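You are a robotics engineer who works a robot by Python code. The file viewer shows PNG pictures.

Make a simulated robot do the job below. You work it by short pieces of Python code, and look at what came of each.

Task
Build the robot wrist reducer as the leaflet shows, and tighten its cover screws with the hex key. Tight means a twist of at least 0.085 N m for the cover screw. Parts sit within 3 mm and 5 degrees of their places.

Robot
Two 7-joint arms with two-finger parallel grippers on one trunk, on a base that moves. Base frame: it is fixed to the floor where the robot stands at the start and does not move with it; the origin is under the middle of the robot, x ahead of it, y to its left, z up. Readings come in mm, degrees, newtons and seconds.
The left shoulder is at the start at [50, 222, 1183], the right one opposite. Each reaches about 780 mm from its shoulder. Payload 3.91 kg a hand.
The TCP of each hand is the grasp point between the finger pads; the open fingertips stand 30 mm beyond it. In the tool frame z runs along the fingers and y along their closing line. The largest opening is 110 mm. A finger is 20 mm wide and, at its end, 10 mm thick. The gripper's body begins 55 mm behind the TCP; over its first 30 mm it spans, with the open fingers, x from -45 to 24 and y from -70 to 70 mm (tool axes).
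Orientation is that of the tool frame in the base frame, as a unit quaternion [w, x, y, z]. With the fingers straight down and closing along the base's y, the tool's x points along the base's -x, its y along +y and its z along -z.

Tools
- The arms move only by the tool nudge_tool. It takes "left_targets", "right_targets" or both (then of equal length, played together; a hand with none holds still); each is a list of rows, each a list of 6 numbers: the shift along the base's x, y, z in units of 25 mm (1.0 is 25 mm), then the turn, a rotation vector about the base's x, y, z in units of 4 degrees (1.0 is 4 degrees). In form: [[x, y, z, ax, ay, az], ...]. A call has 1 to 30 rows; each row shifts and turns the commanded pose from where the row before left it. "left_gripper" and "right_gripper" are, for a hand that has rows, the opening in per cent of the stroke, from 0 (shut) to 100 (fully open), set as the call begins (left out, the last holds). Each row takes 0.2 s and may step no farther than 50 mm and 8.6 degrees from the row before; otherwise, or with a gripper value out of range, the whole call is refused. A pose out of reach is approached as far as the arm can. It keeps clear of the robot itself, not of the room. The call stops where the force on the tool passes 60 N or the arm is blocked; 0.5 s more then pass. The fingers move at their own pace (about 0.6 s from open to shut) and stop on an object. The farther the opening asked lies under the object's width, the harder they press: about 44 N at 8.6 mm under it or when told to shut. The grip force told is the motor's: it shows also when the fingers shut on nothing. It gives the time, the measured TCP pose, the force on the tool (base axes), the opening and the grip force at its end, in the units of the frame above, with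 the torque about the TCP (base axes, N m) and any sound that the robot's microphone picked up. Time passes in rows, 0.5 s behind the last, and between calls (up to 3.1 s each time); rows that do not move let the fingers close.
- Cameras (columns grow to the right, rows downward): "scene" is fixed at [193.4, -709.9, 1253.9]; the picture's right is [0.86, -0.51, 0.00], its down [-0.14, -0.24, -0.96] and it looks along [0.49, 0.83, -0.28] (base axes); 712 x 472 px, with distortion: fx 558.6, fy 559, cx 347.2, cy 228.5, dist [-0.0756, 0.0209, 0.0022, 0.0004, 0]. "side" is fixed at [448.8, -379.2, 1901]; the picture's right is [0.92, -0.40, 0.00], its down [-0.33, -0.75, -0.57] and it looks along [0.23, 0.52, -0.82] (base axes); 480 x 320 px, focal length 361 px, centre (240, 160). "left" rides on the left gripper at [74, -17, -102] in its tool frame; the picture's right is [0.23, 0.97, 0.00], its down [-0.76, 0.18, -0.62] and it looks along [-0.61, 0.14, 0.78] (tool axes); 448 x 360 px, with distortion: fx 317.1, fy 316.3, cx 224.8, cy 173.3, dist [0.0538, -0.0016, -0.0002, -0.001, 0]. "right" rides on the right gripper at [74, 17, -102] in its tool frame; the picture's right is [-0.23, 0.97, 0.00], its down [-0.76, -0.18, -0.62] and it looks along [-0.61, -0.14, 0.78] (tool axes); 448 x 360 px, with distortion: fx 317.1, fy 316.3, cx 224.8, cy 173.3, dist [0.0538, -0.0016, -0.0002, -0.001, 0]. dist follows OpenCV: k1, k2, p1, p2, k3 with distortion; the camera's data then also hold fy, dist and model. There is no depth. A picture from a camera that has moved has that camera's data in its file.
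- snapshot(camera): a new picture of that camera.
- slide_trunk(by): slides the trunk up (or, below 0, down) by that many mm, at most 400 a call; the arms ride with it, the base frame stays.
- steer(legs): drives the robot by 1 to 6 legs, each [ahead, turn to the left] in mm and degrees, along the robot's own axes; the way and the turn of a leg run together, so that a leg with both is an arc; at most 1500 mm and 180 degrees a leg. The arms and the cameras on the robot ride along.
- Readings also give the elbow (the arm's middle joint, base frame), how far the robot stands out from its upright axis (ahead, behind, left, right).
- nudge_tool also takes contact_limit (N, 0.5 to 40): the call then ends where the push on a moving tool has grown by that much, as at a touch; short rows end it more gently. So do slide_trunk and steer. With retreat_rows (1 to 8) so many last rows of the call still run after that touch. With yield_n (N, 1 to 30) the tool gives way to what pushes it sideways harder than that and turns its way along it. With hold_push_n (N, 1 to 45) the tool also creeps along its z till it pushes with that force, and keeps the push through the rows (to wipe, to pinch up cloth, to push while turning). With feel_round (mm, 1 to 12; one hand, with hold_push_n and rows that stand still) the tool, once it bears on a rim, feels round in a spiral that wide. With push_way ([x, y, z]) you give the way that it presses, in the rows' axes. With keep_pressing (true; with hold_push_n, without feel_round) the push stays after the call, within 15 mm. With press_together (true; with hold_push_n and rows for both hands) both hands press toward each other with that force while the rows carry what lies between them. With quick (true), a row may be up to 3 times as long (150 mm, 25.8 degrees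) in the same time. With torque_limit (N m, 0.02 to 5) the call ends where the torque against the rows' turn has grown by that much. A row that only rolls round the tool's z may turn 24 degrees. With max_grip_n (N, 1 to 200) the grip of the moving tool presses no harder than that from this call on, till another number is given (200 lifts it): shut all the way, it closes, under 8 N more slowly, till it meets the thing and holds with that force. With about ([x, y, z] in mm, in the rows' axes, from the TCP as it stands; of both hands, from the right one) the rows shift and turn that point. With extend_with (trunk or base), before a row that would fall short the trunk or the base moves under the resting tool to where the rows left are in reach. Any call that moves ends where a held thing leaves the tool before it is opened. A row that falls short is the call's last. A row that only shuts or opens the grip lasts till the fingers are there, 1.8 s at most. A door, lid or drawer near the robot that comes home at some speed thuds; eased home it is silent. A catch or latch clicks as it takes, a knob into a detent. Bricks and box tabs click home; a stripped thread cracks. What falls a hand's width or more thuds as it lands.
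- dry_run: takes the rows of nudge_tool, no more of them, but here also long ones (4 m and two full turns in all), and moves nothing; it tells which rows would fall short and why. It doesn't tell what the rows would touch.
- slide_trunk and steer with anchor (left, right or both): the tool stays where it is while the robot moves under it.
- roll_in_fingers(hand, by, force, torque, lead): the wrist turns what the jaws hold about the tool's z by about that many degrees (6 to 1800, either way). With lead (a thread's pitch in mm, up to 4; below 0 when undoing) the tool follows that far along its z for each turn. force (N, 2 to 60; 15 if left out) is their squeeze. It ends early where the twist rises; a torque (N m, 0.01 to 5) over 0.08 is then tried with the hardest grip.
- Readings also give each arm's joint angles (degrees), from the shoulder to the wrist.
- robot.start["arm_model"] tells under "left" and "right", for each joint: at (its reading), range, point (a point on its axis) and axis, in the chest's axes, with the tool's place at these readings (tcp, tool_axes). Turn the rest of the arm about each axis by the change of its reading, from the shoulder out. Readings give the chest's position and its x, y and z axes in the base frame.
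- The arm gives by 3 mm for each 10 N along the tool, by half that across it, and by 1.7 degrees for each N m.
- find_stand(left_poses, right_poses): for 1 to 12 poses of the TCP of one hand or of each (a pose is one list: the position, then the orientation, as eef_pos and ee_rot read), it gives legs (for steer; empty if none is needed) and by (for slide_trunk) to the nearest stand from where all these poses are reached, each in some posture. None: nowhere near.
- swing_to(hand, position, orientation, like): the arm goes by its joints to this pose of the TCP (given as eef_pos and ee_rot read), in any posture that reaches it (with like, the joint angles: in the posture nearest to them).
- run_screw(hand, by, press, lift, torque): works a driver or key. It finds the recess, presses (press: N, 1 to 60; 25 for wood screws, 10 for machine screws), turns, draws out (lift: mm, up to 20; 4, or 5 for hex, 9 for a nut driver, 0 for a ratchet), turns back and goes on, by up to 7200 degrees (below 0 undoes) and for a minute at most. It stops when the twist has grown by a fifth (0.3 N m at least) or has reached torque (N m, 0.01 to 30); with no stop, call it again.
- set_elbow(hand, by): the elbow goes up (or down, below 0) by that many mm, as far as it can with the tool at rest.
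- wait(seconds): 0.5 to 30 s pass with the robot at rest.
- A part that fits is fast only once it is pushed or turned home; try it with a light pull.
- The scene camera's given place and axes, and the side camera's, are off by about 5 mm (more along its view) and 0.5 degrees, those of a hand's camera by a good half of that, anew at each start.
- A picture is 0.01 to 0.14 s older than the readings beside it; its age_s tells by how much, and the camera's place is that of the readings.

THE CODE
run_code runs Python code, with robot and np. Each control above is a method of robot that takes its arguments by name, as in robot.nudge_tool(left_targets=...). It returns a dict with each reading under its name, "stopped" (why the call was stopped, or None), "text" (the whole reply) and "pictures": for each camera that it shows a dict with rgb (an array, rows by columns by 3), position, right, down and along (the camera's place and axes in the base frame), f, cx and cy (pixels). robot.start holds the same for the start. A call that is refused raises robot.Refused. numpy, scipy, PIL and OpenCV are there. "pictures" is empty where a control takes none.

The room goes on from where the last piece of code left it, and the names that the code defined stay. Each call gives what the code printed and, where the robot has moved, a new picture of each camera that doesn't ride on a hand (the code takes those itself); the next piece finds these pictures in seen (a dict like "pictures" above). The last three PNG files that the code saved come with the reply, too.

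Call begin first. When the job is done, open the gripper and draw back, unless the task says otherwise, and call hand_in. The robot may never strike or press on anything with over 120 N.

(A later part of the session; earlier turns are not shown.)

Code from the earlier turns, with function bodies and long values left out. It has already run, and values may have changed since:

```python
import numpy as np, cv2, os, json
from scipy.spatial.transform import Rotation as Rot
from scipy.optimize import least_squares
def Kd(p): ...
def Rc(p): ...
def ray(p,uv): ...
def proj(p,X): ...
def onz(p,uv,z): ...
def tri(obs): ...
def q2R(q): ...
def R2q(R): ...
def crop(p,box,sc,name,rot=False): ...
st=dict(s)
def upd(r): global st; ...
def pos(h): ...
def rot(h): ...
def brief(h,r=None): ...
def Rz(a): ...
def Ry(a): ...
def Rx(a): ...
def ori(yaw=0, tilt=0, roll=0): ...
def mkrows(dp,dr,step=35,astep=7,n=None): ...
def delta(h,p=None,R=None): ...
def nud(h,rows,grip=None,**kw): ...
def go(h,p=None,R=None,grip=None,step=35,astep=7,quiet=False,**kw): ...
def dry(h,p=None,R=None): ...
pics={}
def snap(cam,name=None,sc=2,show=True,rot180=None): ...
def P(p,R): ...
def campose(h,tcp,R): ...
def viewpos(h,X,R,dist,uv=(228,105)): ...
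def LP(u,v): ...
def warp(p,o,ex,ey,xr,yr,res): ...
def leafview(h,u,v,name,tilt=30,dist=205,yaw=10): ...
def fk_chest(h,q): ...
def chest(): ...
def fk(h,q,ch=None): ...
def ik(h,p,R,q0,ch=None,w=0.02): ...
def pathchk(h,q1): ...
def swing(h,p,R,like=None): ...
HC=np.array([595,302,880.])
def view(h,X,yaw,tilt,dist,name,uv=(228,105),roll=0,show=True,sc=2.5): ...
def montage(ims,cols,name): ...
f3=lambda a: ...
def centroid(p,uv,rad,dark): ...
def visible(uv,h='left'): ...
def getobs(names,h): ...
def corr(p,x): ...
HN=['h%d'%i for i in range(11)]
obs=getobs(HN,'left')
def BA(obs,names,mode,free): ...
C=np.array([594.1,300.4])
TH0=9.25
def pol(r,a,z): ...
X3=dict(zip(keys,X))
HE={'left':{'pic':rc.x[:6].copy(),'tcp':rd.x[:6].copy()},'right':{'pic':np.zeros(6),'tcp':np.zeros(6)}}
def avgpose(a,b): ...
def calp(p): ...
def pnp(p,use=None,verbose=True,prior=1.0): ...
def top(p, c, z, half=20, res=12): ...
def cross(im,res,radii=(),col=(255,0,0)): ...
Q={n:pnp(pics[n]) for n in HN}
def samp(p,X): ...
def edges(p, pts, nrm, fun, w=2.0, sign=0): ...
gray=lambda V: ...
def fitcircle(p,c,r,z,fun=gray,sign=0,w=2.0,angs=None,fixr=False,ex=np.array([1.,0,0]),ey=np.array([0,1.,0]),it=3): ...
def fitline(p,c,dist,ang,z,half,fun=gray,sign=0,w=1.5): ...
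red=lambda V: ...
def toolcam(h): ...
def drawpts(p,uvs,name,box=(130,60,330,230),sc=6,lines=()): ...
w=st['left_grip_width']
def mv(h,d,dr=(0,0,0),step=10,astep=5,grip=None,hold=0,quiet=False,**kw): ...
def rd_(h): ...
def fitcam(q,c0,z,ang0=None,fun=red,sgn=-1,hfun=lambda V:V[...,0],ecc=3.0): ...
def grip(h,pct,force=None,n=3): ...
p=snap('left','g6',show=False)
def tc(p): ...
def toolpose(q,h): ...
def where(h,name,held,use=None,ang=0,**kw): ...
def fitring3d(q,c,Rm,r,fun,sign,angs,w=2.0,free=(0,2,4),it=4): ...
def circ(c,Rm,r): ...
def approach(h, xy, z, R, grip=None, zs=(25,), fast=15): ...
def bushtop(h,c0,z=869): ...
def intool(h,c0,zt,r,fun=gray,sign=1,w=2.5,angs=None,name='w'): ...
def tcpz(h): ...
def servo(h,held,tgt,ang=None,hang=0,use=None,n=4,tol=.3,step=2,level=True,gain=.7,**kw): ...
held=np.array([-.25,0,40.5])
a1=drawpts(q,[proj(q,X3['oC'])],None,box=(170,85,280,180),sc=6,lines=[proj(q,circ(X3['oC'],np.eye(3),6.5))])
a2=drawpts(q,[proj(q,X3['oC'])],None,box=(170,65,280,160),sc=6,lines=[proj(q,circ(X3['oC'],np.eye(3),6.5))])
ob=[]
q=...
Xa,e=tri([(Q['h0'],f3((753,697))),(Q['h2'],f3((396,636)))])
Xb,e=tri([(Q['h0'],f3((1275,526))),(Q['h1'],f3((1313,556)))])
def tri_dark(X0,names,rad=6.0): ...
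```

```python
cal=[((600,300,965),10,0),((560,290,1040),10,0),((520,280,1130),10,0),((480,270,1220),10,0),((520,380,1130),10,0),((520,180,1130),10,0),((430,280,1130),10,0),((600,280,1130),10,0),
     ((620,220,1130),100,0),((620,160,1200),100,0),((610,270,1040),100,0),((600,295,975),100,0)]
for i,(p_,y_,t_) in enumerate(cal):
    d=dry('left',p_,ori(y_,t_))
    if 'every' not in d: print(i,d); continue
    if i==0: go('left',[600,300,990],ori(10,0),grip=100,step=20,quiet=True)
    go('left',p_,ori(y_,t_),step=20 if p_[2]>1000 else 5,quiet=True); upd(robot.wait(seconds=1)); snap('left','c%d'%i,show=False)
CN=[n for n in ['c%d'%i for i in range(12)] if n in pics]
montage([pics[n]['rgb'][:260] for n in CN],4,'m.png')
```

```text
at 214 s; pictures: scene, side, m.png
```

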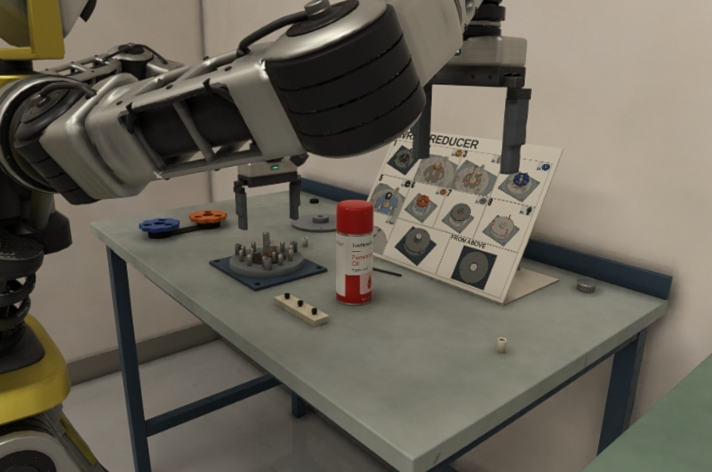

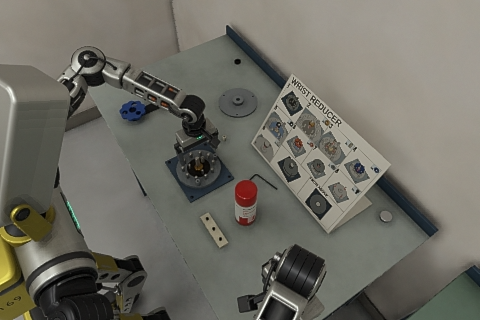

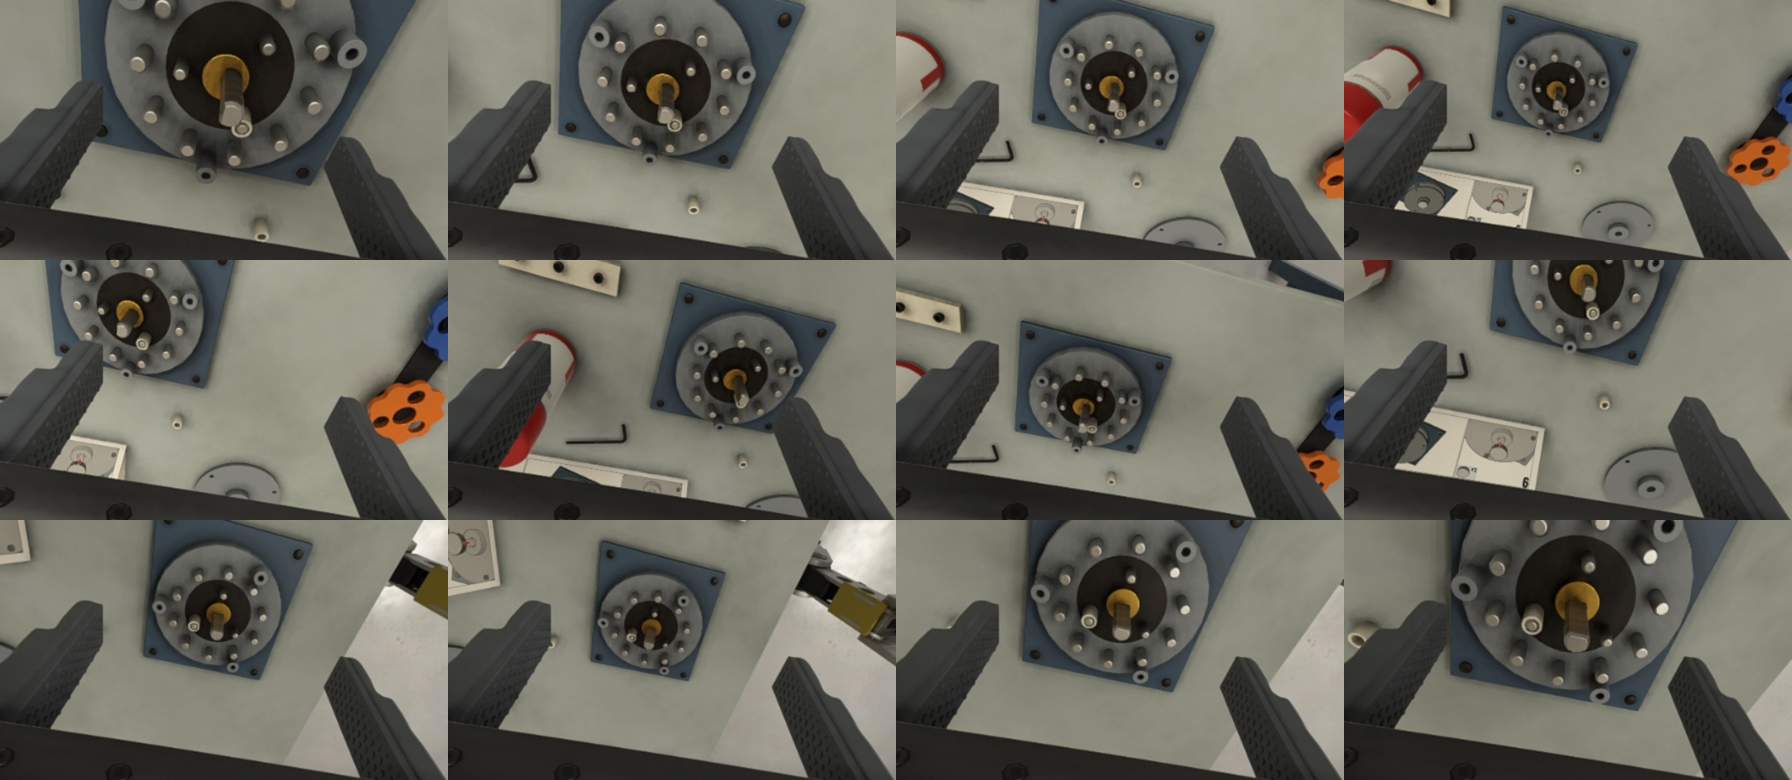

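```python
X3['bD']=pol(107.6,TH0-139,861)
obs2=[o for o in obs]+[o for o in getobs(CN,'left') if o[1]!='oC']
def model(m):
    cx,cy,th,Rr,Rp,Ro,zr,zp,zo=m[:9]; D={}
    pl=lambda r,a,z:np.array([cx+r*np.cos(np.radians(a)),cy+r*np.sin(np.radians(a)),z])
    for i in range(10): D['r%d'%i]=pl(Rr,th-162-36*i,zr)
    for k,a in(('postA',-120),('postB',120),('postC',0)): D[k]=pl(Rp,th+a,zp)
    for k,a in(('oA',150),('oB',-90),('oC',30)): D[k]=pl(Ro,th+a,zo)
    a,b,zb=m[9:12]; e1=np.array([np.cos(np.radians(th)),np.sin(np.radians(th)),0]);e2=np.array([-e1[1],e1[0],0]);c=np.array([cx,cy,zb])
    for k,(i,j) in(('bA',(-1,1)),('bB',(1,1)),('bC',(1,-1)),('bD',(-1,-1))): D[k]=c+i*a*e1+j*b*e2
    return D
AN=HN+CN
def posediff(a,b): return np.r_[a['position']-b['position'],Rot.from_matrix(Rc(a).T@Rc(b)).as_rotvec(degrees=True)]
def BA2(obs2,freef=False):
    B={n:calp(pics[n]) for n in AN}; TP={n:campose('left',pics[n]['tcp'],pics[n]['R']) for n in AN}
    O={n:[o for o in obs2 if o[0]==n] for n in AN}; U={n:np.array([o[2] for o in O[n]]) for n in AN}
    def f(x):
        D=model(x[:12]); res=[]
        for j,n in enumerate(AN):
            q=corr(B[n],x[25+6*j:][:6]); q['f']*=1+x[24]/100; q['fy']*=1+x[24]/100
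            e=(proj(q,np.array([D[o[1]] for o in O[n]]))-U[n]).ravel()/.15
            res.append(np.sign(e)*np.sqrt(np.log1p(e*e/2)*2))
            w=np.array([.7,.7,.7,.15,.15,.15])
            res.append(posediff(q,corr(pics[n],x[12:18]))/w); res.append(posediff(q,corr(TP[n],x[18:24]))/w)
        res.append([x[24]/(2 if freef else .001)])
        return np.concatenate(res)
    x0=np.r_[C,TH0,51.35,66.05,28.65,896,896,895,71,81,861,HE['left']['pic'],HE['left']['tcp'],0,np.zeros(6*len(AN))]
    r=least_squares(f,x0,max_nfev=25); x=r.x; print('cost',r.cost,'model',x[:12],'\npic',x[12:18],'tcp',x[18:24],'df%',x[24])
    J=r.jac; sd=np.sqrt(np.diag(np.linalg.inv(J.T@J)))[:25]; print('sd',sd)
    D1=np.array([posediff(corr(B[n],x[25+6*j:][:6]),corr(pics[n],x[12:18])) for j,n in enumerate(AN)])
    D2=np.array([posediff(corr(B[n],x[25+6*j:][:6]),corr(TP[n],x[18:24])) for j,n in enumerate(AN)])
    print(D1.std(0),D2.std(0)); return x,D1,D2
x1,D1,D2=BA2(obs2); x2,_,_=BA2(obs2,True); print(np.c_[D1,D2])
```

```text
cost 314.74935311379335 model [594.05 300.02   9.29  52.03  66.81  29.03 895.99 896.23 895.02  71.76  81.71 861.29] 
pic [ 0.16 -1.36 -2.54 -0.08 -0.04  0.32] tcp [ 0.41  0.11 -3.86 -0.08 -0.01  0.22] df% -2.1753817151524352e-06
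sd [0.19 0.2  0.12 0.08 0.1  0.05 0.76 0.77 0.77 0.11 0.12 0.77 0.34 0.52 0.76 0.04 0.08 0.1  0.34 0.52 0.76 0.04 0.08 0.1  0.  ]
[0.52 0.52 0.52 0.09 0.07 0.05] [0.51 0.52 0.51 0.08 0.07 0.06]
cost 314.67718341799906 model [594.05 300.03   9.29  52.05  66.84  29.04 896.02 896.25 895.05  71.79  81.76 861.3 ] 
pic [ 0.16 -1.33 -2.51 -0.07 -0.04  0.32] tcp [ 0.42  0.14 -3.84 -0.08 -0.    0.21] df% -0.06627894721320166
sd [0.19 0.2  0.12 0.09 0.12 0.06 0.77 0.77 0.77 0.14 0.16 0.77 0.34 0.52 0.76 0.04 0.08 0.1  0.34 0.52 0.76 0.04 0.08 0.1  0.15]
[0.52 0.52 0.52 0.09 0.07 0.05] [0.51 0.52 0.51 0.08 0.07 0.06]
[[ 0.22 -0.49  0.63 -0.01 -0.1  -0.    0.03  0.21 -0.47 -0.11  0.13 -0.02]
 [ 0.49  0.14 -0.21 -0.12  0.06 -0.05  0.01 -0.2   0.38 -0.1   0.02  0.06]
 [-0.12 -0.32 -0.03  0.09  0.15 -0.1  -0.28 -0.    0.39  0.08  0.03 -0.08]
 [-0.33 -0.21 -0.32  0.01  0.14  0.03  0.72  0.29 -0.27 -0.01  0.12 -0.06]
 [ 0.61 -0.47  0.48 -0.03  0.05  0.03 -0.88  0.25 -0.34  0.02  0.08  0.1 ]
 [-0.39 -0.86  0.08 -0.08 -0.03  0.11  0.43  0.09  0.06 -0.17  0.03 -0.08]
 [-0.02 -1.32  0.08  0.01 -0.05  0.02 -0.49  0.19  0.08 -0.02 -0.04  0.01]
 [ 0.71 -0.77 -1.43  0.01 -0.06  0.06 -0.53 -0.13  1.15  0.03 -0.06 -0.03]
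 [ 1.2  -0.53  0.05 -0.22 -0.04 -0.09 -0.37  0.88 -0.4  -0.01 -0.03  0.02]
 [-0.85 -0.17  0.59  0.05  0.14  0.01 -0.    0.15  0.53 -0.09  0.08 -0.04]
 [ 0.31  0.65 -0.8  -0.04  0.06  0.02 -0.71 -0.49 -0.85 -0.02  0.16  0.08]
 [ 0.21  0.21  0.32  0.04  0.05 -0.01 -1.18 -0.39  0.04  0.04 -0.   -0.04]
 [ 0.08  0.33 -0.59  0.01 -0.07 -0.1  -0.29 -0.89  0.36 -0.13  0.02 -0.07]
 [-0.87  0.07 -0.2  -0.13  0.03 -0.02  0.31 -0.46 -0.46 -0.04  0.15  0.07]
 [ 0.92  0.43  0.35 -0.09 -0.   -0.05 -0.17 -0.63 -0.59 -0.04 -0.05  0.01]
 [ 0.28  0.33  0.45 -0.01 -0.05  0.02  0.69  0.27  0.1  -0.02 -0.13  0.04]
 [ 0.02  0.11  0.84 -0.02  0.09  0.01 -0.01  0.34 -0.56  0.13 -0.05  0.07]
 [ 0.26 -0.   -0.33 -0.07  0.03  0.08 -0.27  0.73 -0.43  0.09 -0.04  0.11]
 [ 0.41  0.33 -0.31  0.16  0.03 -0.01 -0.35  0.4   0.64 -0.04 -0.01 -0.01]
 [ 1.09 -0.07  0.66 -0.03  0.04  0.04 -1.22 -0.26  0.11  0.05  0.06 -0.04]
 [ 0.11  0.53  0.18  0.03 -0.01  0.02 -0.1   0.04 -0.28  0.11  0.06 -0.04]
 [-0.25 -1.04 -0.18 -0.07  0.09  0.02  0.22  0.9  -0.16 -0.08 -0.01  0.01]
 [-0.05  0.45 -0.33  0.16 -0.06  0.02  0.41  1.36  1.02  0.14 -0.   -0.03]]
at 214 s; pictures: none, as the robot has not moved
```

```python
C=x1[:2].copy(); TH0=x1[2]; X3=model(x1[:12]); HE['left']['pic']=x1[12:18].copy(); HE['left']['tcp']=x1[18:24].copy()
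Q={n:pnp(pics[n],verbose=False) for n in AN}
print(tri_dark(np.array([725.5,391.5,872]),AN)); print(tri_dark(np.array([588.4,503.8,872]),('h0','h1','h7','h9','h10','h6')))
ob=[]
for n,c0 in (('b0',(589.3,505.8)),('b1',(589.2,505.2)),('b2',(588.2,504.4))):
    q=calp(pics[n]); c,r,e=fitcircle(q,c0,4.1,870,gray,1,w=1.5); ob.append((q,proj(q,np.r_[c,870])))
print('b near',tri(ob))
ob=[]
for n in ('g0','g1','g2','g3','g4'):
    q=calp(pics[n]); c0=(503.8,72.3) if n<'g3' else (491,-17.3)
    ch,rh,e2=fitcircle(q,c0,7.2,859,lambda V:V[...,0],1,w=1.5,angs=np.arange(-155,90,4)); print(n,ch,rh)
    if n<'g3': ob.append((q,proj(q,np.r_[ch,859])))
print('cam',tri(ob))
ob=[]
for n in ('h0','h1','h2','h3','h5','h8','c1','c10'):
    q=Q[n]; c,r,e=fitcircle(q,C,39.5,875,gray,1,angs=np.arange(0,360,3)); ob.append((q,proj(q,np.r_[c,875]))); print(r,end=' ')
print('floor',tri(ob)[0])
print('f1 touch',toolpose(calp(pics['f1']),'left')[0])
montage([cross(top(Q[n],C,930,14,12),12,(7,)) for n in ('h0','h2','h4','h6','h7','h8')],3,'m.png')
```

```text
(array([725.37, 391.23, 872.39]), [array([0.1, 0.2]), array([0.2, 0.1]), array([-0.1, -0.1]), array([ 0. , -0.1]), array([0. , 0.1]), array([ 0.1, -0. ]), array([0.1, 0. ]), array([0.1, 0.1]), array([0., 0.]), array([-0.1, -0. ]), array([-0.2,  0. ]), array([-0.,  0.]), array([-0. , -0.3])])
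(array([587.85, 503.24, 872.2 ]), [array([-0.1,  0.1]), array([0.5, 0. ]), array([-0.3, -0.2]), array([ 0., -0.]), array([-0.1, -0.1]), array([-0.1,  0. ])])
b near (array([588.86, 505.05, 869.96]), [array([-0.2, -1.5]), array([ 0.5, -0.2]), array([-1.4,  1.1])])
g0 [503.85  72.26] 7.323369297507626
g1 [504.53  72.42] 7.164040070576652
g2 [503.94  72.08] 7.2112130078897065
g3 [491.51 -17.69] 7.277352305683446
g4 [491.52 -17.91] 7.302241186944306
cam (array([503.69,  72.15, 859.97]), [array([ 0.1, -0.1]), array([ 0. , -0.3]), array([0.1, 0.4])])
39.60489977317245 39.6909228773292 39.59806550676993 39.70485369496672 39.78673934326705 39.56695408508205 39.5812830831459 39.6375609709306 floor [594.27 300.15 874.61]
f1 touch [498.29  73.9  880.14]
at 214 s; pictures: m.png
```

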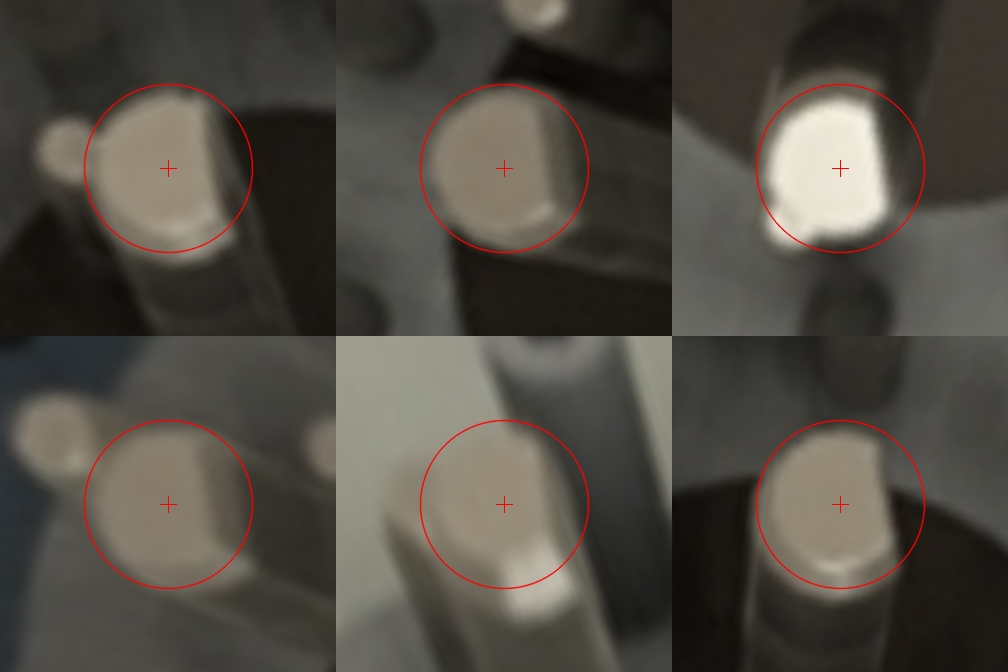

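```python
BT=870.0
def pickbush(h,xy,yaw):
    approach(h,xy,889,ori(yaw,0),grip=32,zs=(20,))
    c,t=bushtop(h,xy,BT); c,t=bushtop(h,c,BT)
    if np.linalg.norm(c-np.array(xy[:2]))>4: print('unexpected'); return None
    r=mv(h,np.r_[c-t[:2],889-t[2]],step=1.2,contact_limit=2.5,hold=2)
    if r['stopped']: return None
    zt=tcpz(h)-BT; ci=intool(h,(0,0),zt,4.3)
    if abs(ci[1])>.7:
        mv(h,rot(h)@np.array([0,ci[1]*.8,0]),step=.5,hold=2); ci=intool(h,ci*[1,0],zt,4.3)
    grip(h,0,7,n=10); grip(h,0,18,n=3)
    ci=intool(h,ci*[1,0],zt,4.3); a1=drawpts(pics['w'],[],None,box=(170,85,280,180),sc=6)
    mv(h,(0,0,20),step=3)
    c2=intool(h,ci,zt,4.3); T=tc(pics['w']); a2=drawpts(pics['w'],[],None,box=(170,85,280,180),sc=6,lines=[proj(T,circ(np.r_[ci,zt+dz],np.eye(3),6.6)) for dz in(0,20)])
    montage([a1,a2],2,'a.png')
    return np.array([ci[0],0,zt+20])
go('left',[600,295,1000],None,step=10,quiet=True)
go('left',[726,392,990],ori(99.25,0),step=20,grip=32)
held=pickbush('left',(726,392),99.25); print(held)
```

```text
left t 218.0 p [725.1 392.6 991. ] z [-0.001, -0.002, -1.0] yaw 99.5 F [-0.4, 1.1, 1.2] T [0.02, -0.03, -0.03] w 62.0 g 0.1 stop None
left t 221.0 p [725.2 392.8 907.3] z [0.001, 0.002, -1.0] yaw 98.9 F [0.4, -0.5, 0.0] T [0.02, -0.03, -0.01] w 35.5 g 0.0 stop None
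bush [726.28 393.09] 4.391659626416961 0.09961863141533822 tcp [724.91 393.55 907.5 ]
bush [726.3  393.17] 4.405567616666493 0.1346622922041978 tcp [724.85 393.64 907.5 ]
left t 226.5 p [724.9 394.1 887.3] z [0.001, 0.002, -1.0] yaw 99.1 F [0.1, 0.2, -0.3] T [-0.01, -0.01, -0.04] w 35.5 g 0.0 stop None
in tool [ 1.45 -1.83] r 4.48 e 0.11 zt 17.1
left t 226.7 p [724.9 394.1 887.3] z [0.001, 0.002, -1.0] yaw 99.1 F [-0.3, -0.3, 1.1] T [0.03, 0.02, -0.01] w 35.5 g 0.2 stop None
in tool [ 1.38 -1.84] r 4.53 e 0.13 zt 17.1
left t 230.9 p [724.9 394.2 887.3] z [0.001, 0.002, -1.0] yaw 99.1 F [-0.1, 0.4, -0.2] T [-0.03, 0.01, -0.02] w 12.6 g 9.2 stop None
left t 231.6 p [724.9 394.2 887.3] z [0.001, 0.002, -1.0] yaw 99.1 F [0.7, 0.2, 0.0] T [-0.03, 0.04, 0.04] w 11.8 g 16.5 stop None
in tool [0.62 0.85] r 5.34 e 0.29 zt 17.1
left t 233.6 p [723.4 393.3 908.2] z [0.001, 0.002, -1.0] yaw 99.1 F [0.3, -0.8, 0.2] T [0.05, 0.0, 0.0] w 11.8 g 16.5 stop None
in tool [0.49 0.29] r 5.46 e 0.18 zt 17.1
[ 0.62  0.   37.1 ]
at 234 s; pictures: scene, side, a.png
```

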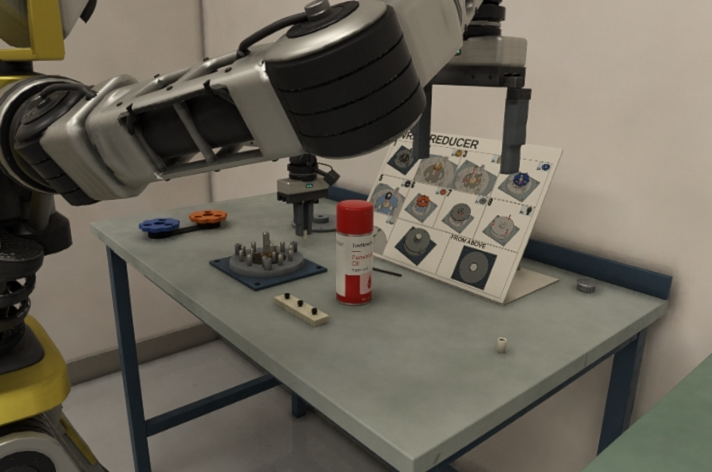

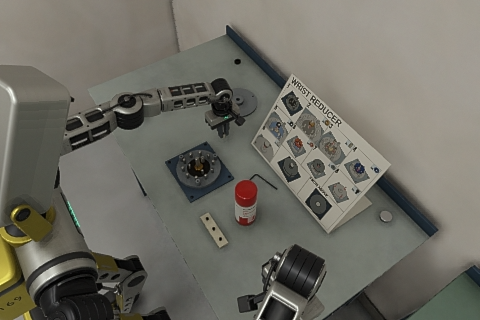

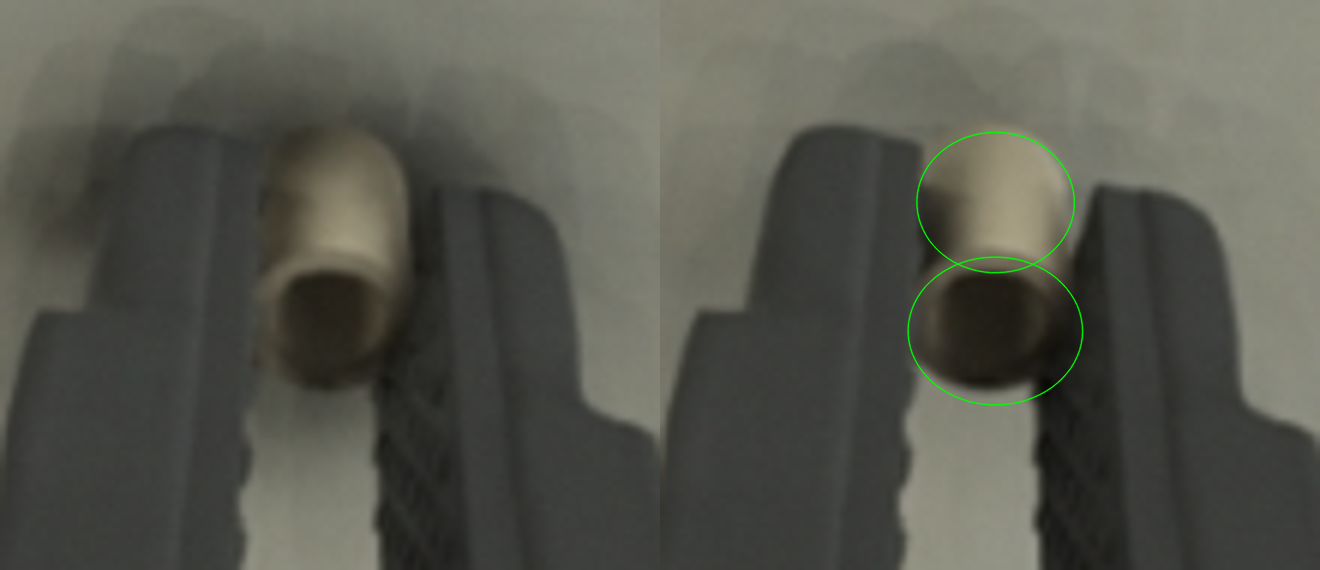

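```python
T=tc(pics['w']); zt=17.1
ci,rr,e=fitcircle(T,(1.4,0),4.45,zt,gray,1,w=1.0,angs=np.arange(-100,101,4),fixr=True); print(ci,e)
a1=drawpts(pics['w'],[],None,box=(170,85,280,180),sc=6,lines=[proj(T,circ(np.r_[ci,zt+dz],np.eye(3),r_)) for dz,r_ in((0,6.6),(20,6.6),(0,4.45))])
held=np.array([ci[0],0,zt+20])
go('left',[724,393,990],None,step=20,quiet=True)
tg=X3['oB']; R_=ori(99.29,0); t_=tg-R_@held*[1,1,0]
go('left',[t_[0],t_[1],990],R_,step=20)
go('left',[t_[0],t_[1],950],R_,step=3,contact_limit=3)
q,t,R,X,a=servo('left',held,[tg[0],tg[1],897.5],use=('r','p','b','oA'))
montage([a1,drawpts(q,[o[2] for o in q['ob']],None,box=(60,0,400,240),sc=3)],2,'a.png')
```

```text
[1.56 0.64] 0.1389363499341174
left t 237.2 p [598.1 275.7 988.9] z [0.003, -0.003, -1.0] yaw 99.1 F [-0.5, -0.9, 0.5] T [0.0, -0.01, 0.0] w 11.8 g 16.3 stop None
left t 240.3 p [600.2 272.  949.4] z [-0.004, 0.001, -1.0] yaw 99.2 F [-0.1, -0.5, -0.2] T [-0.03, 0.02, 0.02] w 11.8 g 16.8 stop None
tcp [599.86 272.2  949.15] read [600.2 272.  949.4] held [599.94 270.62 912.05] tilt [-0.28 -0.05] dir -80.68
tcp [598.31 272.73 935.46] read [599.  272.2 935.6] held [598.45 271.11 898.36] tilt [-0.18 -0.12] dir -80.68
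tcp [598.41 272.84 934.16] read [599.6 273.5 934.3] held [598.54 271.26 897.06] tilt [-0.19 -0.06] dir -80.70
n pts 9 err [-0.2  -0.12 -0.44]
at 243 s; pictures: scene, side
```

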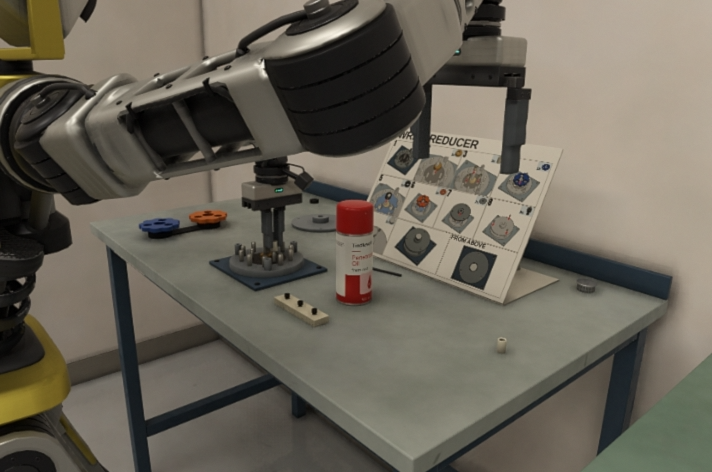

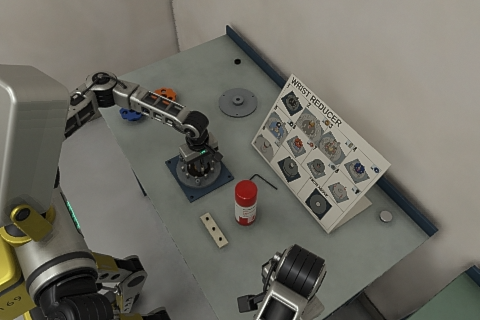

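```python
T5=tc(pics['g5']); print(fitcircle(T5,(0,0),14,22.1,red,-1,angs=np.arange(100,261,4)),fitcircle(T5,(-3,0),7.2,22.1,lambda V:V[...,0],1,w=1.5,angs=np.arange(55,306,4)))
T=tc(pics['w']); print(fitcircle(T,(1.4,0),4.45,zt,gray,1,w=1.0,angs=np.arange(-100,101,4),fixr=True))
drawpts(q,[o[2] for o in q['ob']],'b.png',box=(100,0,380,220),sc=4,lines=[proj(T,circ(np.r_[1.56,.5,zt+dz],np.eye(3),r_)) for dz,r_ in((0,6.6),(20,6.6),(0,4.45))]);
```

```text
(array([-0.49,  0.21]), np.float64(13.902740411850102), np.float64(0.1258882796519991)) (array([-3.34,  0.29]), np.float64(7.267298627239002), np.float64(0.09471084777636829))
(array([1.57, 0.29]), 4.45, np.float64(0.1441470369042399))
at 243 s; pictures: b.png
```

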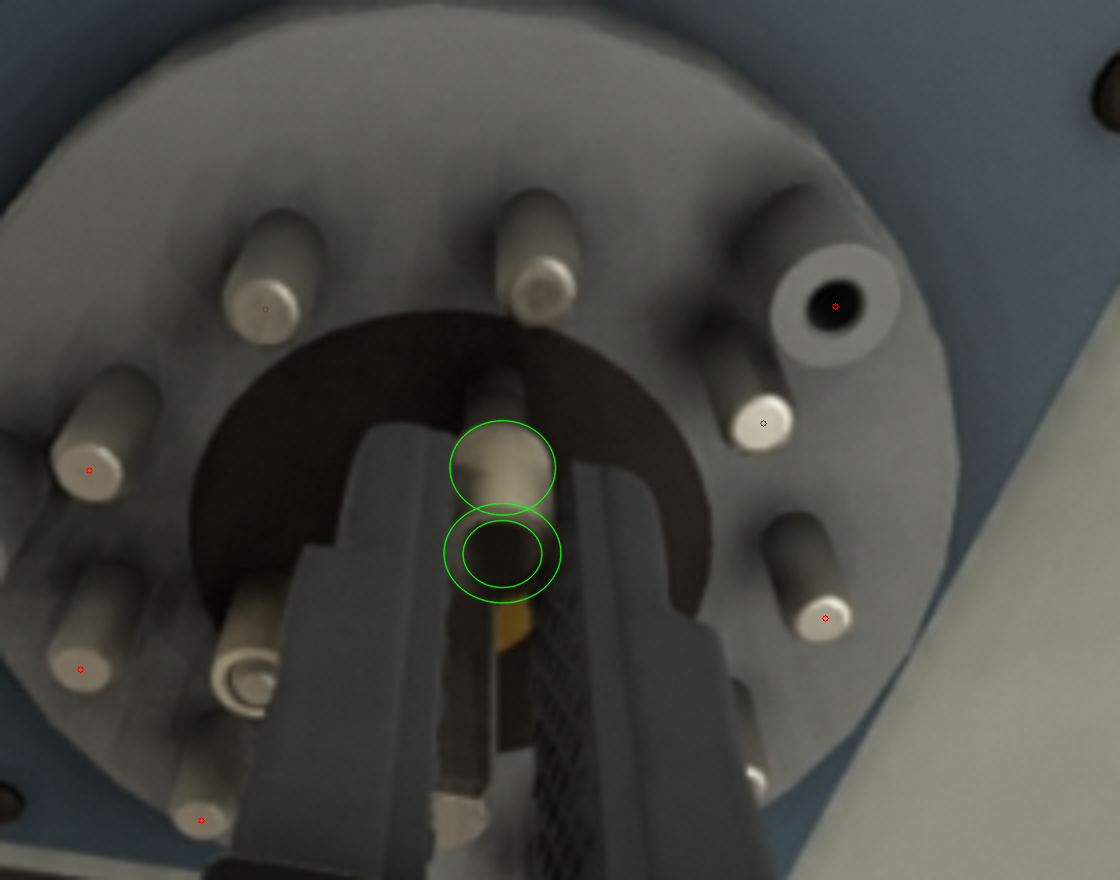

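```python
def mf(h): return np.array(st.get(h+'_mean force',st[h+'_force']),float)
def insert(h,held,zend,use=None,lim=4,stage=5,first=(0,0),maxn=8,k=0.2,step=.6):
    q,t,R,X,a=where(h,'w',held,use,verbose=False); dxy=np.array(first,float); stuck=0
    for i in range(maxn):
        dz=max(-stage,zend-X[2])
        if dz>-.7: break
        r=mv(h,np.r_[dxy,dz],step=step,contact_limit=lim,hold=0,quiet=True); stp=r['stopped']
        upd(robot.wait(seconds=.5)); F=mf(h); z0=X[2]
        q,t,R,X,a=where(h,'w',held,use,verbose=False); print('   F',F,'stopped' if stp else '')
        dxy=np.clip(F[:2]*k,-.7,.7)*(abs(F[:2])>.6)
        if stp and z0-X[2]<1.0: stuck+=1
        if stuck>=2: print('stuck'); break
    return q,t,R,X
held=np.array([1.56,.3,37.1])
q,t,R,X=insert('left',held,878,use=('r','p','b'),first=(.3,0))
drawpts(q,[],'c.png',box=(170,85,280,180),sc=6);
```

```text
tcp [598.39 272.84 934.15] read [599.6 273.5 934.3] held [598.24 271.21 897.05] tilt [-0.18 -0.06] dir -80.71
tcp [598.86 272.81 929.66] read [600.5 272.7 930.2] held [598.66 271.28 892.56] tilt [-0.24  0.08] dir -80.66
   F [0.   0.84 0.42] 
tcp [598.83 273.39 924.25] read [599.5 273.2 924.3] held [598.52 271.92 887.14] tilt [-0.43  0.19] dir -80.65
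   F [-1.06  2.59  0.25] 
tcp [598.68 273.59 919.06] read [598.1 272.6 919.8] held [598.49 271.99 881.96] tilt [-0.21 -0.02] dir -80.71
   F [-0.62  0.8   0.23] 
tcp [598.74 273.86 913.79] read [598.5 274.2 913.3] held [598.59 272.31 876.69] tilt [-0.17  0.05] dir -80.74
   F [ 0.13 -0.13 -0.4 ]
at 253 s; pictures: scene, side, c.png
```

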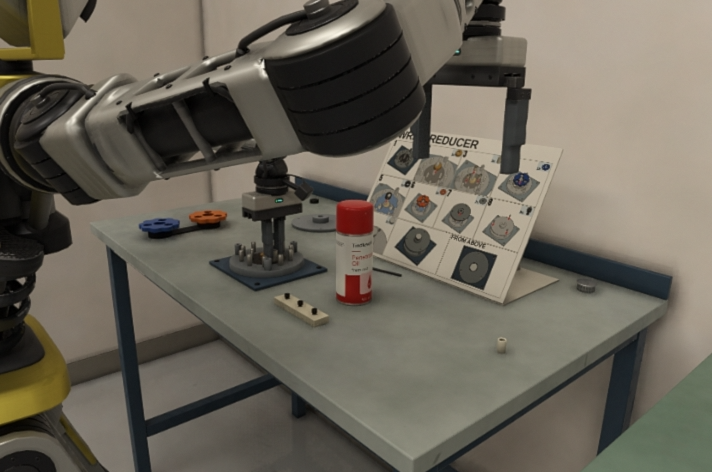

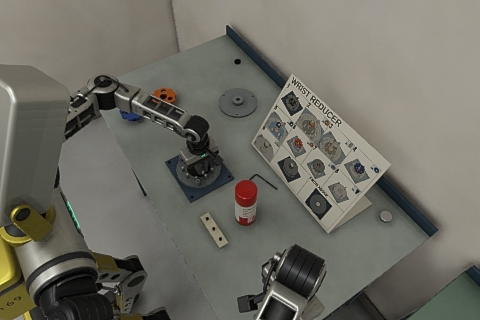

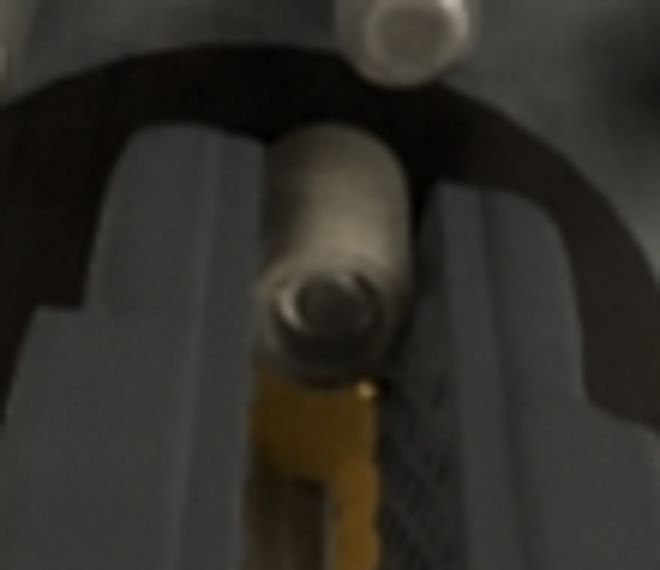

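```python
grip('left',17,n=4)
mv('left',(0,0,24),step=2,quiet=True)
q,t,R,X,a=where('left','w2',held,use=('r','p','b'),verbose=False); drawpts(q,[proj(q,X3['oB'])],'d.png',box=(150,40,300,170),sc=5,lines=[proj(q,circ(X3['oB'],np.eye(3),6.6))])
mv('left',(0,0,100),step=15,quiet=True)
go('left',[480,600,1100],ori(40,0),step=30)
for p_ in ([560,0,1180],[560,280,1130]):
    go('right',p_,ori(10,0),step=30); print(st['right_joint angles'],st['right_elbow'])
```

```text
left t 254.7 p [598.5 274.2 913.3] z [-0.004, 0.001, -1.0] yaw 99.2 F [0.7, -0.6, 0.5] T [-0.01, -0.02, 0.0] w 19.0 g 0.0 stop None
tcp [599.01 273.47 937.92] read [599.3 273.6 939.1] held [598.72 271.98 900.82] tilt [-0.38  0.14] dir -80.65
left t 262.0 p [ 478.8  600.6 1099.6] z [-0.006, -0.002, -1.0] yaw 40.2 F [-0.3, -0.1, 1.5] T [0.03, 0.02, 0.02] w 19.0 g 0.1 stop None
right t 264.3 p [ 560.9    0.6 1180.6] z [-0.002, -0.002, -1.0] yaw 9.9 F [-0.2, 0.0, -0.3] T [0.03, 0.03, 0.02] w 110.2 g 0.0 stop None
[122.4, 38.1, -94.7, 101.2, -61.9, 100.2, -115.0] [468.0, -267.5, 1315.1]
right t 266.7 p [ 559.1  278.2 1128.7] z [-0.002, -0.002, -1.0] yaw 10.0 F [-0.6, 0.3, 0.2] T [0.01, -0.03, -0.02] w 110.2 g 0.0 stop None
[112.4, -15.5, -96.2, 50.6, -65.6, 94.5, -113.7] [474.1, 3.1, 1288.8]
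at 267 s; pictures: scene, side, d.png
```

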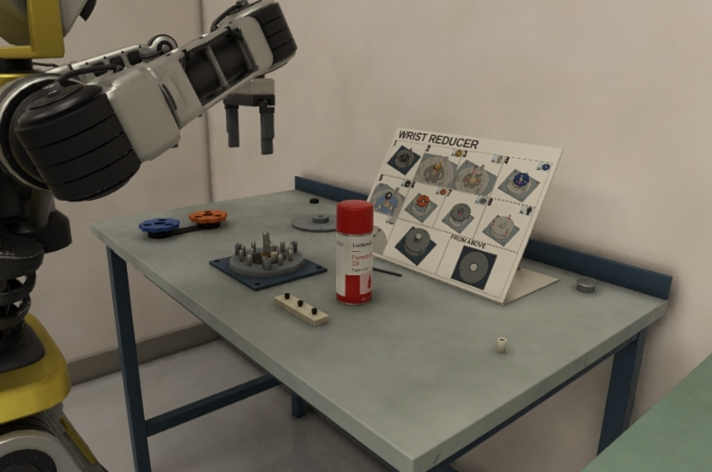

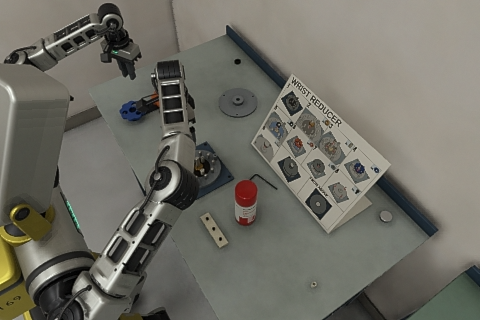

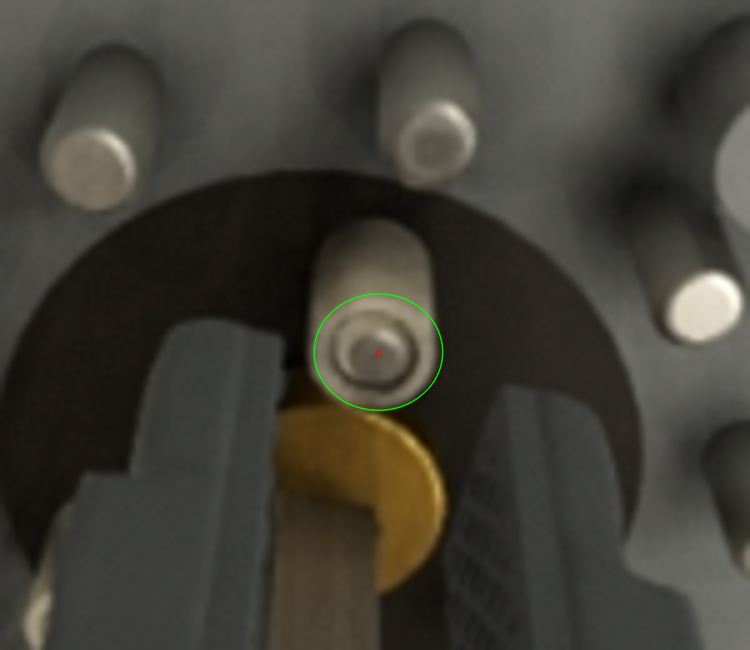

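```python
cal=[(10,0,340),(10,0,260),(10,0,210),(45,0,250),(-25,0,230),(-70,0,240),(-110,0,250),(-110,0,320),(-70,12,260),(10,15,260)]
RN=[]
for i,(y_,t_,d_) in enumerate(cal):
    R_=ori(y_,t_); p_=viewpos('right',HC,R_,d_)
    d=dry('right',p_,R_)
    if 'every' not in d: print(i,d); continue
    if pos('right')[2]<1000: mv('right',(0,0,1005-pos('right')[2]),step=10,quiet=True)
    go('right',p_+[0,0,15],R_,step=20,quiet=True); go('right',p_,R_,step=4,quiet=True); upd(robot.wait(seconds=1)); snap('right','k%d'%i,show=False); RN.append('k%d'%i)
    print(i,pos('right'),st['right_joint angles'],st['right_elbow'])
montage([pics[n]['rgb'][:260] for n in RN],4,'m2.png')
```

```text
0 [ 518.   302.  1083.3] [109.4, -18.0, -97.6, 57.7, -67.2, 88.7, -105.5] [472.2, 18.0, 1272.0]
1 [ 555.5  303.3 1012.2] [100.4, -19.7, -103.3, 50.6, -72.0, 83.7, -111.4] [476.7, 25.7, 1222.1]
2 [577.4 299.6 967.1] [94.5, -20.9, -106.1, 44.2, -74.1, 80.9, -116.4] [478.7, 29.8, 1198.0]
3 [ 566.4  278.8 1002.9] [99.1, -14.4, -102.9, 56.7, -74.4, 82.6, -145.4] [491.3, 2.1, 1222.4]
4 right hand would fall short: row 10 (row 10: joint 2 at its end (1 is at the shoulder); short by 4.0 mm and 6.0 degrees; no clear posture reaches the last pose from here; it does with the base 100.0 mm ahead and 0.0 to the left; it does with the tool turned by [14.0, 5.0, 0.0] degrees about the base axes; with extend_with the robot looks for a place from which the rows are in reach)
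5 right hand would fall short: row 11, 12, 13, 14, 15, 16, 17 (row 11: joint 2 at its end (1 is at the shoulder); short by 4.0 mm and 6.0 degrees; no clear posture reaches the last pose from here; it does with the base 100.0 mm ahead and 0.0 to the left; it does with the tool turned by [14.0, -6.0, 0.0] degrees about the base axes; with extend_with the robot looks for a place from which the rows are in reach)
6 right hand would fall short: row 13, 14, 15, 17, 20, 21, 23 (row 13: joint 2 at its end (1 is at the shoulder); short by 2.0 mm and 3.0 degrees; no clear posture reaches the last pose from here; it does with the base 100.0 mm ahead and 0.0 to the left; it does with the tool turned by [28.0, -10.0, 0.0] degrees about the base axes; with extend_with the robot looks for a place from which the rows are in reach)
7 right hand would fall short: row 9, 10, 11, 12, 13, 14, 15, 16, 17, 18, 19, 20, 21, 22, 23 (row 9: joint 2 at its end (1 is at the shoulder); short by 6.0 mm and 6.0 degrees; no clear posture reaches the last pose from here; it does with the base 200.0 mm ahead and 0.0 to the left; with extend_with the robot looks for a place from which the rows are in reach)
8 right hand would fall short: row 7, 8, 9, 10, 11, 12, 13, 14, 15, 16, 17 (row 7: joint 2 at its end (1 is at the shoulder); short by 6.0 mm and 6.0 degrees; no clear posture reaches the last pose from here; it does with the tool turned by [27.0, -12.0, 4.0] degrees about the base axes; with extend_with the robot looks for a place from which the rows are in reach)
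9 [523.4 297.1 996. ] [107.6, -16.7, -109.5, 74.4, -81.8, 71.4, -90.3] [480.6, 13.2, 1260.8]
at 285 s; pictures: scene, side, m2.png
```

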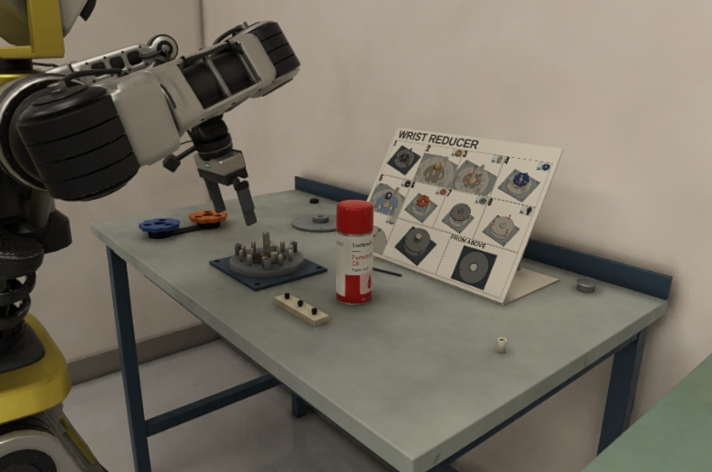

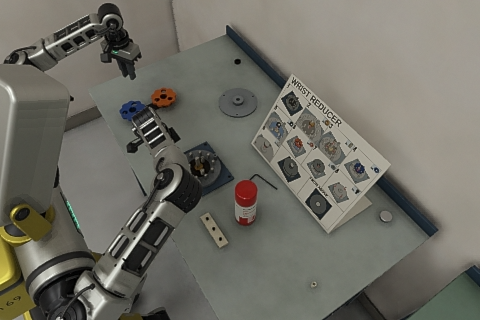

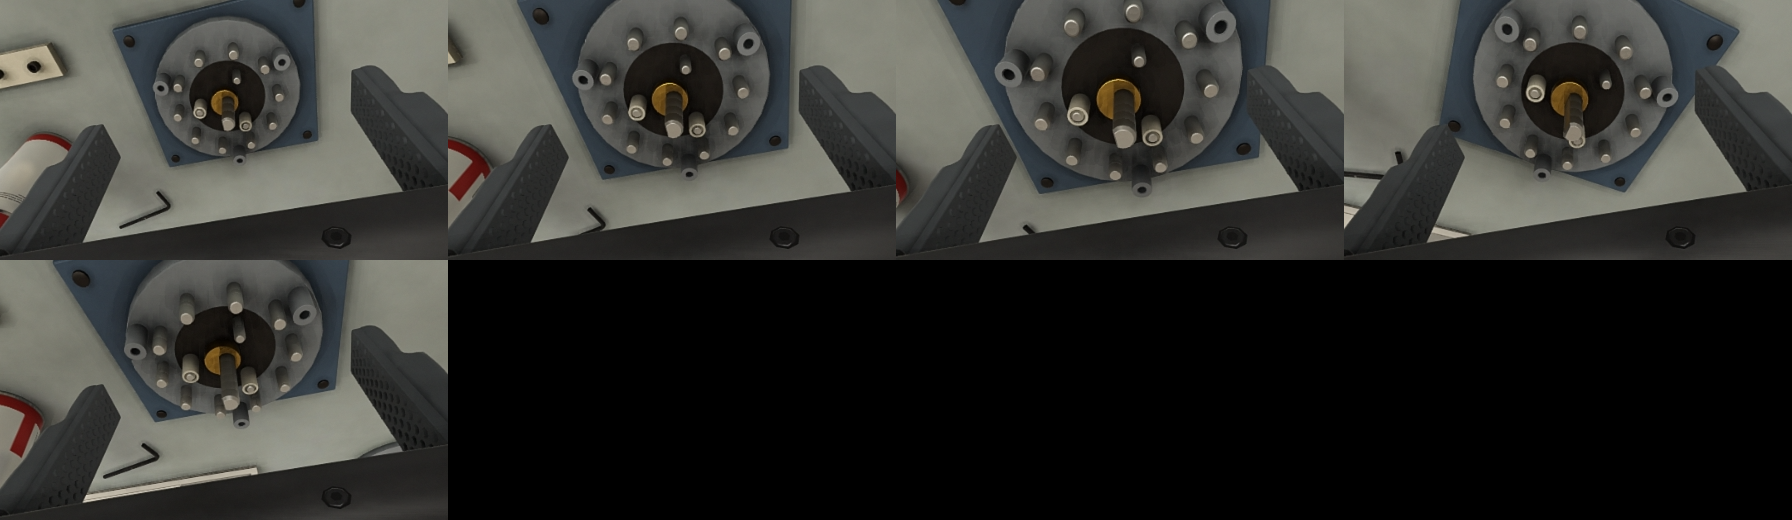

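```python
def posecorr(base,q):
    # x with corr(base,x)=q
    M=Rc(base); return np.r_[M@(q['position']-base['position']),Rot.from_matrix(Rc(q)@M.T).as_rotvec(degrees=True)]
def pnp_wide(p,use,gate=9):
    q=calp(p); ob=[]
    for k,X in X3.items():
        if k[0] not in use: continue
        uv=proj(q,X)
        if not visible(uv,p['cam']): continue
        z=(X-q['position'])@q['along']; rad={'p':5.2,'r':5.2,'o':4.2,'b':8}[k[0]]*317/z
        c=centroid(q,uv,rad,k[0] in'pb')
        if c is not None and np.linalg.norm(c-uv)<gate: ob.append((k,X,c))
    Xs=np.array([o[1] for o in ob]);U=np.array([o[2] for o in ob])
    f=lambda x:np.r_[(proj(corr(q,x),Xs)-U).ravel()/.15,x/np.array([5,5,5,.6,.6,.6])]
    r=least_squares(f,np.zeros(6),loss='soft_l1'); r=least_squares(f,r.x,loss='cauchy'); print(len(ob),np.median(abs(r.fun[:-6]))*.15,r.x)
    return corr(q,r.x)
for it in range(2):
    A=[];B=[]
    for n in RN:
        p=pics[n]; q=pnp_wide(p,'rpb'); A.append(posecorr(p,q)); B.append(posecorr(campose('right',p['tcp'],p['R']),q))
    A=np.array(A);B=np.array(B); HE['right']['pic']=A.mean(0);HE['right']['tcp']=B.mean(0); print(A.mean(0),A.std(0),B.mean(0),B.std(0))
print(toolcam('right')['position'],toolcam('left')['position'])
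go('right',[520,200,1130],ori(10,0),step=25,quiet=True)
go('right',[620,-120,1130],ori(10,0),step=30,grip=32,quiet=True)
print(dry('right',[756,-196,990],ori(-20.7,0)))
go('right',[756,-196,990],ori(-20.7,0),step=25)
go('right',[756,-196,925],ori(-20.7,0),step=8); upd(robot.wait(seconds=.5))
p=snap('right','w',show=False); w=st['right_grip_width']
drawpts(p,[proj(calp(p),[756,-196,870])],'e.png',box=(120,30,330,200),sc=5,lines=[proj(toolcam('right'),[[10,y,0],[10,y,30],[-10,y,30],[-10,y,0]]) for y in(-w/2,w/2)]);
```

```text
12 0.06020128712057726 [0.93 3.56 1.85 0.   0.24 0.14]
7 0.04344457885051156 [0.64 3.45 2.85 0.07 0.1  0.11]
7 0.047729370700892566 [1.32 3.58 2.43 0.02 0.19 0.09]
5 0.019619320767603202 [2.21 2.68 1.95 0.19 0.13 0.23]
Traceback (most recent call last):
  File "code53", line 21, in <module>
    p=pics[n]; q=pnp_wide(p,'rpb'); A.append(posecorr(p,q)); B.append(posecorr(campose('right',p['tcp'],p['R']),q))
                 ~~~~~~~~^^^^^^^^^
  File "code53", line 16, in pnp_wide
    r=least_squares(f,np.zeros(6),loss='soft_l1'); r=least_squares(f,r.x,loss='cauchy'); print(len(ob),np.median(abs(r.fun[:-6]))*.15,r.x)
  File "code53", line 15, in <lambda>
    f=lambda x:np.r_[(proj(corr(q,x),Xs)-U).ravel()/.15,x/np.array([5,5,5,.6,.6,.6])]
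                      ~~~~^^^^^^^^^^^^^^
  File "code2", line 15, in proj
    uv=cv2.projectPoints(c,np.zeros(3),np.zeros(3),K,d)[0].reshape(-1,2)
       ^^^^^^^^^^^^^^^^^^^^^^^^^^^^^^^^^^^^^^^^^^^^^^^^^^^^^^^^^^^
AttributeError: 'NoneType' object has no attribute 'reshape'
at 285 s; pictures: none, as the robot has not moved
```

```python
HE['right']['pic']=A[0].copy();HE['right']['tcp']=B[0].copy()
for it in range(2):
    A=[];B=[]
    for n in RN:
        p=pics[n]; q=pnp_wide(p,'rpb'); A.append(posecorr(p,q)); B.append(posecorr(campose('right',p['tcp'],p['R']),q))
    A=np.array(A);B=np.array(B); HE['right']['pic']=A.mean(0);HE['right']['tcp']=B.mean(0); print(A.mean(0),A.std(0),B.mean(0),B.std(0))
print(toolcam('right')['position'],toolcam('left')['position'])
go('right',[520,200,1130],ori(10,0),step=25,quiet=True)
go('right',[620,-120,1130],ori(10,0),step=30,grip=32,quiet=True)
print(dry('right',[756,-196,990],ori(-20.7,0)))
go('right',[756,-196,990],ori(-20.7,0),step=25)
go('right',[756,-196,925],ori(-20.7,0),step=8); upd(robot.wait(seconds=.5))
p=snap('right','w',show=False); w=st['right_grip_width']
drawpts(p,[proj(calp(p),[756,-196,870])],'e.png',box=(120,30,330,200),sc=5,lines=[proj(toolcam('right'),[[10,y,0],[10,y,30],[-10,y,30],[-10,y,0]]) for y in(-w/2,w/2)]);
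```

```text
16 0.05115973470263668 [ 0.09  0.12  0.23 -0.03  0.01  0.01]
16 0.054545603941079435 [-0.16  0.33  1.09 -0.03 -0.11 -0.04]
14 0.09078993838622296 [ 0.42  0.31  0.6  -0.05 -0.03 -0.04]
16 0.08225305338315536 [ 0.85  0.18  0.65 -0.03 -0.19 -0.03]
14 0.06822785442656709 [-0.77  0.72  1.57  0.12 -0.2  -0.02]
[1.1  3.64 2.73 0.   0.08 0.13] [0.46 0.53 0.81 0.06 0.08 0.01] [ 0.92  4.14  2.65 -0.01  0.18  0.1 ] [0.85 0.52 0.49 0.07 0.12 0.03]
16 0.04913534491635119 [-0.03 -0.21 -0.61 -0.02  0.11  0.03]
16 0.04954039413298972 [-0.24 -0.01  0.27 -0.03 -0.01 -0.02]
14 0.09467727007601923 [ 0.33 -0.03 -0.23 -0.04  0.07 -0.01]
16 0.07942011760722778 [ 0.78 -0.15 -0.18 -0.03 -0.08 -0.01]
14 0.06575652068693216 [-0.83  0.45  0.72  0.11 -0.09  0.01]
[1.1  3.66 2.72 0.   0.08 0.13] [0.46 0.53 0.81 0.06 0.08 0.01] [ 0.92  4.15  2.64 -0.01  0.18  0.1 ] [0.84 0.54 0.49 0.06 0.11 0.03]
[  69.02   16.79 -102.52] [  76.35  -17.13 -105.09]
every row is in reach
right t 292.4 p [ 755.9 -195.9  990.8] z [-0.008, -0.001, -1.0] yaw -20.6 F [-0.3, 0.3, -0.6] T [0.0, 0.01, -0.01] w 35.0 g 0.0 stop None
right t 294.6 p [ 756.5 -195.7  925. ] z [0.006, 0.001, -1.0] yaw -20.6 F [-0.6, -0.3, -0.3] T [0.03, 0.04, 0.01] w 35.0 g 0.1 stop None
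at 295 s; pictures: scene, side, e.png
```

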